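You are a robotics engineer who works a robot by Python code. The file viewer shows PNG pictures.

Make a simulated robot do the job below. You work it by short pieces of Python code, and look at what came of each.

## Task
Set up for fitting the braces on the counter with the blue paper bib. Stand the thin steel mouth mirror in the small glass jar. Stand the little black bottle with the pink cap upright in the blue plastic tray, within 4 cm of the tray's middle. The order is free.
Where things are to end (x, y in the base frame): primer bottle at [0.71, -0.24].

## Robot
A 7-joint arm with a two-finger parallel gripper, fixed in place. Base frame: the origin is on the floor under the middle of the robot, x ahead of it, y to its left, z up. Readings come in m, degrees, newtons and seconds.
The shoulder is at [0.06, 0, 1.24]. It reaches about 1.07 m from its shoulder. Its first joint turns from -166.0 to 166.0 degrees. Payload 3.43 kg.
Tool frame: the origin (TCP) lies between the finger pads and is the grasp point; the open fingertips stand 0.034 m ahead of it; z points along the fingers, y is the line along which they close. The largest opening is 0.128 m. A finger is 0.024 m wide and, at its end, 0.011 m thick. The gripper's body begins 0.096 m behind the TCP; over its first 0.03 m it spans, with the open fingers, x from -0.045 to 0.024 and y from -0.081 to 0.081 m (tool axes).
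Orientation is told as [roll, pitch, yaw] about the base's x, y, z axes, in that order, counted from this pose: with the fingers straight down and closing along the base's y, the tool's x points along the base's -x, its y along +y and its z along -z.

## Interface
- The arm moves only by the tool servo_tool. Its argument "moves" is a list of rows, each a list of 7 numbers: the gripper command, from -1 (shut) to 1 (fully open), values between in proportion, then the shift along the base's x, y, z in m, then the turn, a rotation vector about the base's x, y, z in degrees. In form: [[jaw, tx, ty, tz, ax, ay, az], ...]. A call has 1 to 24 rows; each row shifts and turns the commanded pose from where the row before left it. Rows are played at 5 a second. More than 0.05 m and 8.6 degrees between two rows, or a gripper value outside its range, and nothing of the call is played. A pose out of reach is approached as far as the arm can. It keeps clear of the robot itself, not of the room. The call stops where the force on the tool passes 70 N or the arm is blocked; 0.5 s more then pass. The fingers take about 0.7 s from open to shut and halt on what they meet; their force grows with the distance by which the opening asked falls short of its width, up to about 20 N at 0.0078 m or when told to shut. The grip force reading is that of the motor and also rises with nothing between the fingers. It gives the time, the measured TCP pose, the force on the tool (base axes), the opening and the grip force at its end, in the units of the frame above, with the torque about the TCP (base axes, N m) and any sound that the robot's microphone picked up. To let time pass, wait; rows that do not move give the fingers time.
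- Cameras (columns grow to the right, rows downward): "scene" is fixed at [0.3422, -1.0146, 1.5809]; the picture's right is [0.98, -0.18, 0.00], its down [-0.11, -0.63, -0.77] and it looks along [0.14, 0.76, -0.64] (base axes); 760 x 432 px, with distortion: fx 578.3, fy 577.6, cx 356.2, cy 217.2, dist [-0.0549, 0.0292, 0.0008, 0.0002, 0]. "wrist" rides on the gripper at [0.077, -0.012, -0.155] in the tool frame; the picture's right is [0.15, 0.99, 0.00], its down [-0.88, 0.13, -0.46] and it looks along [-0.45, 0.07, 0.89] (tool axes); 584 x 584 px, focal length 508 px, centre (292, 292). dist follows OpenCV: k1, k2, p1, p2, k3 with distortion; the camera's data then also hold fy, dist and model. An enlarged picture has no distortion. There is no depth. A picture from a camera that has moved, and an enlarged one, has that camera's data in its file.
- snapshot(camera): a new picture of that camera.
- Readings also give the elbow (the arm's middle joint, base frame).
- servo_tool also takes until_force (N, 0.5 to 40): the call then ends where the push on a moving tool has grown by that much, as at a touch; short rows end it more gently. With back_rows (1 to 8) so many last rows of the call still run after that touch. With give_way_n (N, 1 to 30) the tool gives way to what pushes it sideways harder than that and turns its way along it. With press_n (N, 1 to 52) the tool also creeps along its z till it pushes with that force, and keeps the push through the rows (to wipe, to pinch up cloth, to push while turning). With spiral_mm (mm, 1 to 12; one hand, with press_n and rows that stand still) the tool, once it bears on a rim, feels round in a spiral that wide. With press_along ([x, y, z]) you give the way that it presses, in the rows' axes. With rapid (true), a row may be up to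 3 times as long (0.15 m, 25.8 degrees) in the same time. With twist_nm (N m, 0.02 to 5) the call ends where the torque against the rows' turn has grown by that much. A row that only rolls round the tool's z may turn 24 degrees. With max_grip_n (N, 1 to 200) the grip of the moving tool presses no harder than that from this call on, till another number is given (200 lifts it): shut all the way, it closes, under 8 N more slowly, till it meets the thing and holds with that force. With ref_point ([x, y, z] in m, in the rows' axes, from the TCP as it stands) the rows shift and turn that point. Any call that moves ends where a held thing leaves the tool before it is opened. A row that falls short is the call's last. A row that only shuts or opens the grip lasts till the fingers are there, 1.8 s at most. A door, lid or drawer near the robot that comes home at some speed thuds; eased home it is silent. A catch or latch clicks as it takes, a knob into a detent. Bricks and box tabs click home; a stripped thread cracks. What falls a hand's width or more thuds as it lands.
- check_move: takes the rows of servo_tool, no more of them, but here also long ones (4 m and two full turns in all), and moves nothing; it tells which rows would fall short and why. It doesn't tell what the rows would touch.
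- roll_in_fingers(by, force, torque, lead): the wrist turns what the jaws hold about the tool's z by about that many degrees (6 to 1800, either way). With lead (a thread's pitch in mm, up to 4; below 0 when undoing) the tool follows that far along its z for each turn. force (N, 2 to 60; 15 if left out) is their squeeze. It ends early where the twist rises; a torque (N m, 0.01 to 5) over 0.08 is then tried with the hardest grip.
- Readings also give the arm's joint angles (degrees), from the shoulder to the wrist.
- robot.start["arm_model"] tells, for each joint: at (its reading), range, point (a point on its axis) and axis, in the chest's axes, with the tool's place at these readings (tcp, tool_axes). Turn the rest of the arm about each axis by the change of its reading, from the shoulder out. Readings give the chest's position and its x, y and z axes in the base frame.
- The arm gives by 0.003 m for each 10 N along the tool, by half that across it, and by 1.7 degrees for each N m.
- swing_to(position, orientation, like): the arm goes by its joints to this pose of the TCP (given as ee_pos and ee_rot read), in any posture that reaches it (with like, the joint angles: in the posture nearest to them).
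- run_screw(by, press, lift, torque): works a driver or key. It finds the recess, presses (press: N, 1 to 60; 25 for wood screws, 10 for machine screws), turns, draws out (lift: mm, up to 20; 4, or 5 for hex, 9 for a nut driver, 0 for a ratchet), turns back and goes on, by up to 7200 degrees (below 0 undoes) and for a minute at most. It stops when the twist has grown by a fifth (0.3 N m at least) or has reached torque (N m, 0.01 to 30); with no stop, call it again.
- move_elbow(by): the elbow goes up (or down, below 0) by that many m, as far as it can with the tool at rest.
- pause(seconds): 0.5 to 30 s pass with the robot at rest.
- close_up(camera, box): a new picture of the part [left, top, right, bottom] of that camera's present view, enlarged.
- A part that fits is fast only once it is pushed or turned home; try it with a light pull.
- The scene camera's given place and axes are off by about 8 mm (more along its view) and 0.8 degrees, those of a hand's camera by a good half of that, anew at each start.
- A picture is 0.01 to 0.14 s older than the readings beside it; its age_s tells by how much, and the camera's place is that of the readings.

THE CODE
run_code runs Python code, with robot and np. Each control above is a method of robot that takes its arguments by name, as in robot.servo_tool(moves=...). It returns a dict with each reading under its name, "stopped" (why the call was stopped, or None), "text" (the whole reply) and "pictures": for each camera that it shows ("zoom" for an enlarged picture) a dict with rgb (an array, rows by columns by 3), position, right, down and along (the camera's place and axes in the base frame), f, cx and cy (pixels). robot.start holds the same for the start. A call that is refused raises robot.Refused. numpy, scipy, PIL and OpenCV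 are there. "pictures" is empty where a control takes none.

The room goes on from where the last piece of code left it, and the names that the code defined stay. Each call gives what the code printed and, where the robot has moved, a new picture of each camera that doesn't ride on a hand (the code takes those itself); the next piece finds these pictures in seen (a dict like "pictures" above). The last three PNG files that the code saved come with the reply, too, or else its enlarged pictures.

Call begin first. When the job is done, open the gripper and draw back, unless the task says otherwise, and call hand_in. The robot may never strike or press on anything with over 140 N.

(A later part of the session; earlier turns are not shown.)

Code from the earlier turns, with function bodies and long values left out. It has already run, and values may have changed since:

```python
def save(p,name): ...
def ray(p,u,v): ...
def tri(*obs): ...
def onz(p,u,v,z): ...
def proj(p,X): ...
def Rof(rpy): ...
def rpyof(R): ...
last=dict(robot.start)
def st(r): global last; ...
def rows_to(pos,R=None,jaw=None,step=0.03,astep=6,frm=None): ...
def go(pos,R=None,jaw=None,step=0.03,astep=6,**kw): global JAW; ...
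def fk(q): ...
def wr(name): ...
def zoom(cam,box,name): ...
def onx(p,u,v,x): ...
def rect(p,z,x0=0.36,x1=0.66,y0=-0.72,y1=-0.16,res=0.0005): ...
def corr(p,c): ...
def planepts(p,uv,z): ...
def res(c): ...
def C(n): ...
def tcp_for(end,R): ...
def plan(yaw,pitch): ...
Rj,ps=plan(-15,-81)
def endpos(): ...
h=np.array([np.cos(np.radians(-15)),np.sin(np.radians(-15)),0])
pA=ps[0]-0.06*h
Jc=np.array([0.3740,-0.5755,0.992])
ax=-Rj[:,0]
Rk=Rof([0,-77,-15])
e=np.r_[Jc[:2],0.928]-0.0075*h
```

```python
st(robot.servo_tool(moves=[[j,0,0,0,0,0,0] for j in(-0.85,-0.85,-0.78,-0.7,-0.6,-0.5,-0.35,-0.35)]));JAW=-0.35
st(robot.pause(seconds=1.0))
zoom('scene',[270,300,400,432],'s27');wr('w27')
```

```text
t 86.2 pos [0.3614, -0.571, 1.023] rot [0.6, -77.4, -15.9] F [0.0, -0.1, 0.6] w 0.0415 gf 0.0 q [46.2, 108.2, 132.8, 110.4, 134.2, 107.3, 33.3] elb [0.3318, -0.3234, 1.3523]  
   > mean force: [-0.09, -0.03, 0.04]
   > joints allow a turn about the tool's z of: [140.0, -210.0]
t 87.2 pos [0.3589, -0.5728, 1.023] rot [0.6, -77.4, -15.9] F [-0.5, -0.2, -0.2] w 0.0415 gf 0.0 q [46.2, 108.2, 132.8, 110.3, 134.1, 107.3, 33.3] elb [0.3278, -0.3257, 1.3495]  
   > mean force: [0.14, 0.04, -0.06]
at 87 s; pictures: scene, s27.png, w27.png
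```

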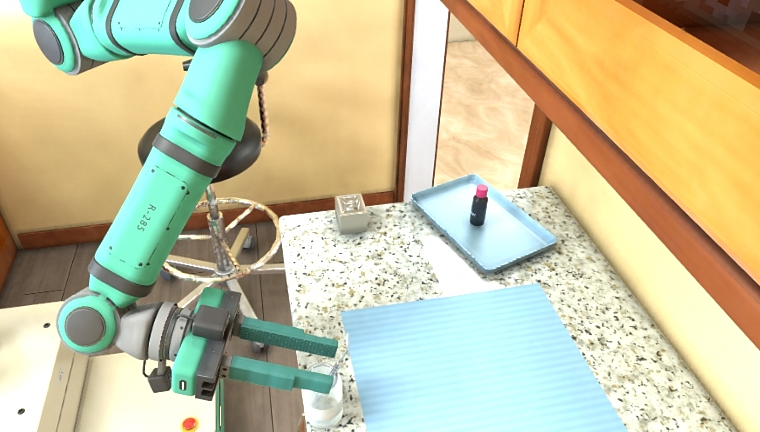

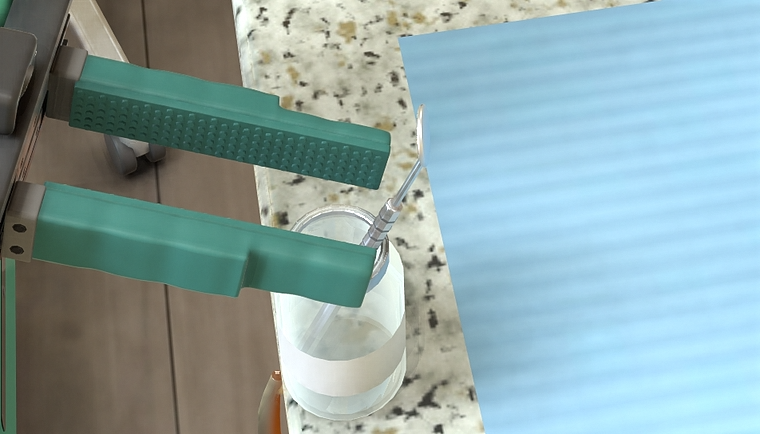

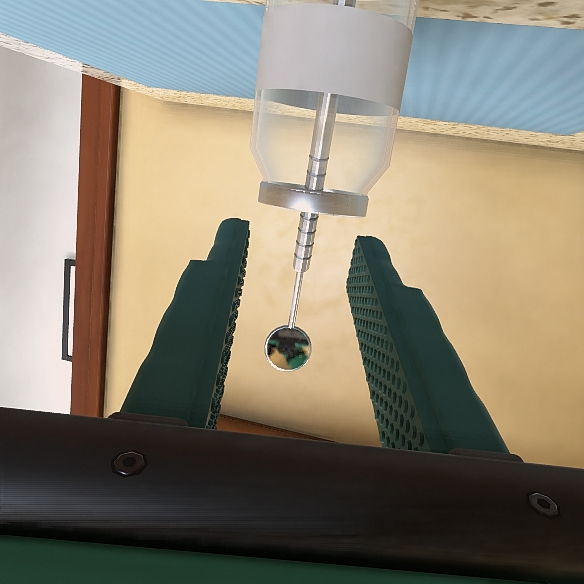

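```python
p0=np.array(last['ee_pos'])
p1=p0-0.06*h+[0,0,0.02];p2=p1+[-0.01,0,0.11];p3=np.array([0.30,-0.52,1.17])
Rf=Rof([0,-25,-5])
rows=rows_to(p1,Rk)+rows_to(p2,Rof([0,-65,-15]),frm=(p1,Rk))+rows_to(p3,Rf,frm=(p2,Rof([0,-65,-15])))
print(robot.check_move(moves=rows)['text'])
go(p1,Rk,step=0.01);go(p2,Rof([0,-65,-15]),step=0.02);go(p3,Rf,jaw=1.0,step=0.02)
st(robot.pause(seconds=3))
wr('w28');zoom('scene',[270,300,400,432],'s28');zoom('scene',[300,160,580,300],'s28b')
```

```text
every row is in reach
t 89.1 pos [0.3021, -0.5569, 1.0434] rot [0.3, -76.8, -15.2] F [-0.3, 0.5, 1.1] w 0.0415 gf 0.0 q [49.3, 109.1, 128.8, 114.6, 128.5, 113.7, 30.8] elb [0.3084, -0.3383, 1.3585]  
   > joints allow a turn about the tool's z of: [80.0, -200.0]
t 90.8 pos [0.2907, -0.5559, 1.1518] rot [-0.1, -64.9, -15.0] F [-0.6, -0.7, -0.5] w 0.0415 gf 0.0 q [39.2, 117.9, 109.8, 117.3, 117.2, 108.9, 43.8] elb [0.3396, -0.2769, 1.4307]  
   > joints allow a turn about the tool's z of: [0.0, -220.0]
t 92.7 pos [0.3017, -0.5221, 1.1718] rot [0.2, -25.0, -5.0] F [0.3, 0.0, 0.0] w 0.128 gf 0.0 q [22.8, 113.7, 87.8, 107.1, 87.3, 99.4, 56.5] elb [0.4093, -0.1911, 1.4165]  
   > joints allow a turn about the tool's z of: [110.0, -220.0]
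t 95.7 pos [0.3014, -0.5223, 1.1716] rot [0.1, -25.0, -5.1] F [-0.1, 0.0, -0.1] w 0.128 gf 0.1 q [22.9, 113.7, 87.8, 107.1, 87.4, 99.4, 56.5] elb [0.4093, -0.1943, 1.416]  
   > mean force: [0.01, 0.0, -0.07]
at 96 s; pictures: scene, w28.png, s28.png, s28b.png
```

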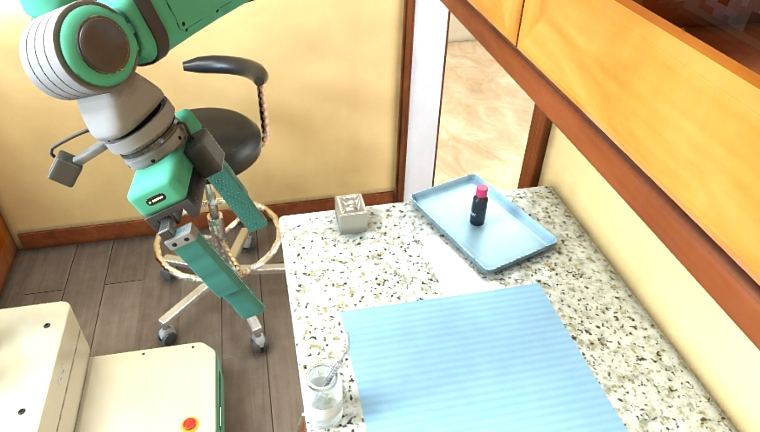

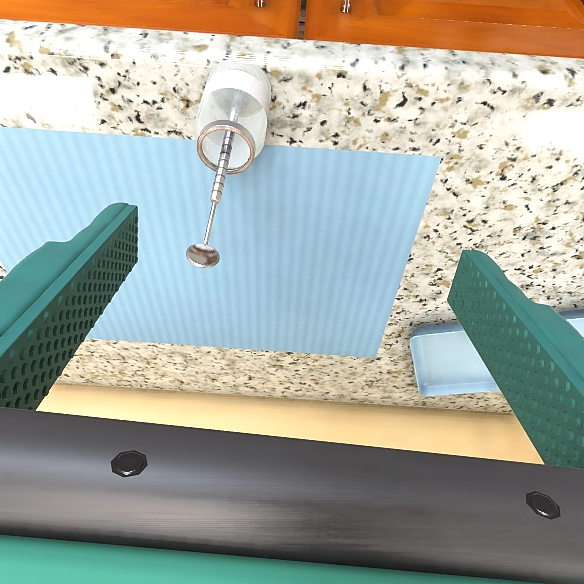

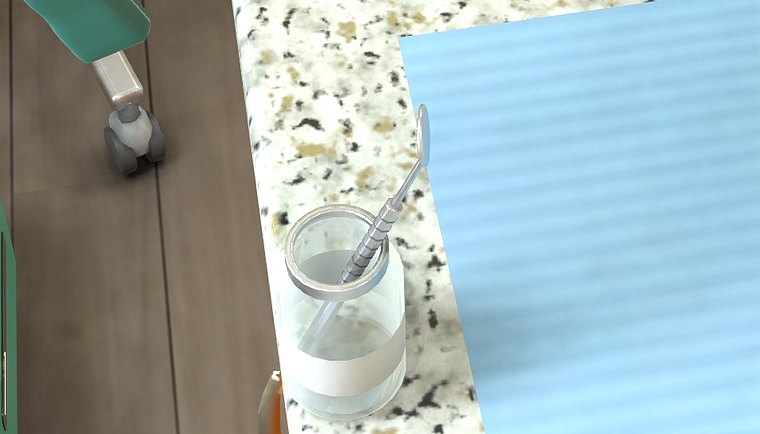

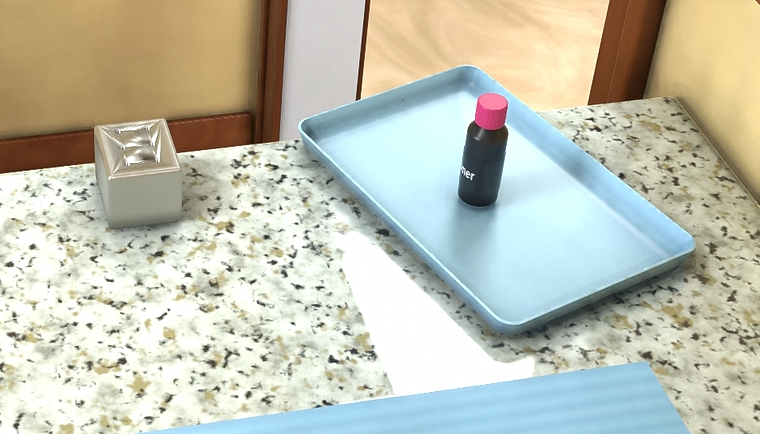

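Request:
hand_in()

```text
Handed in.
```

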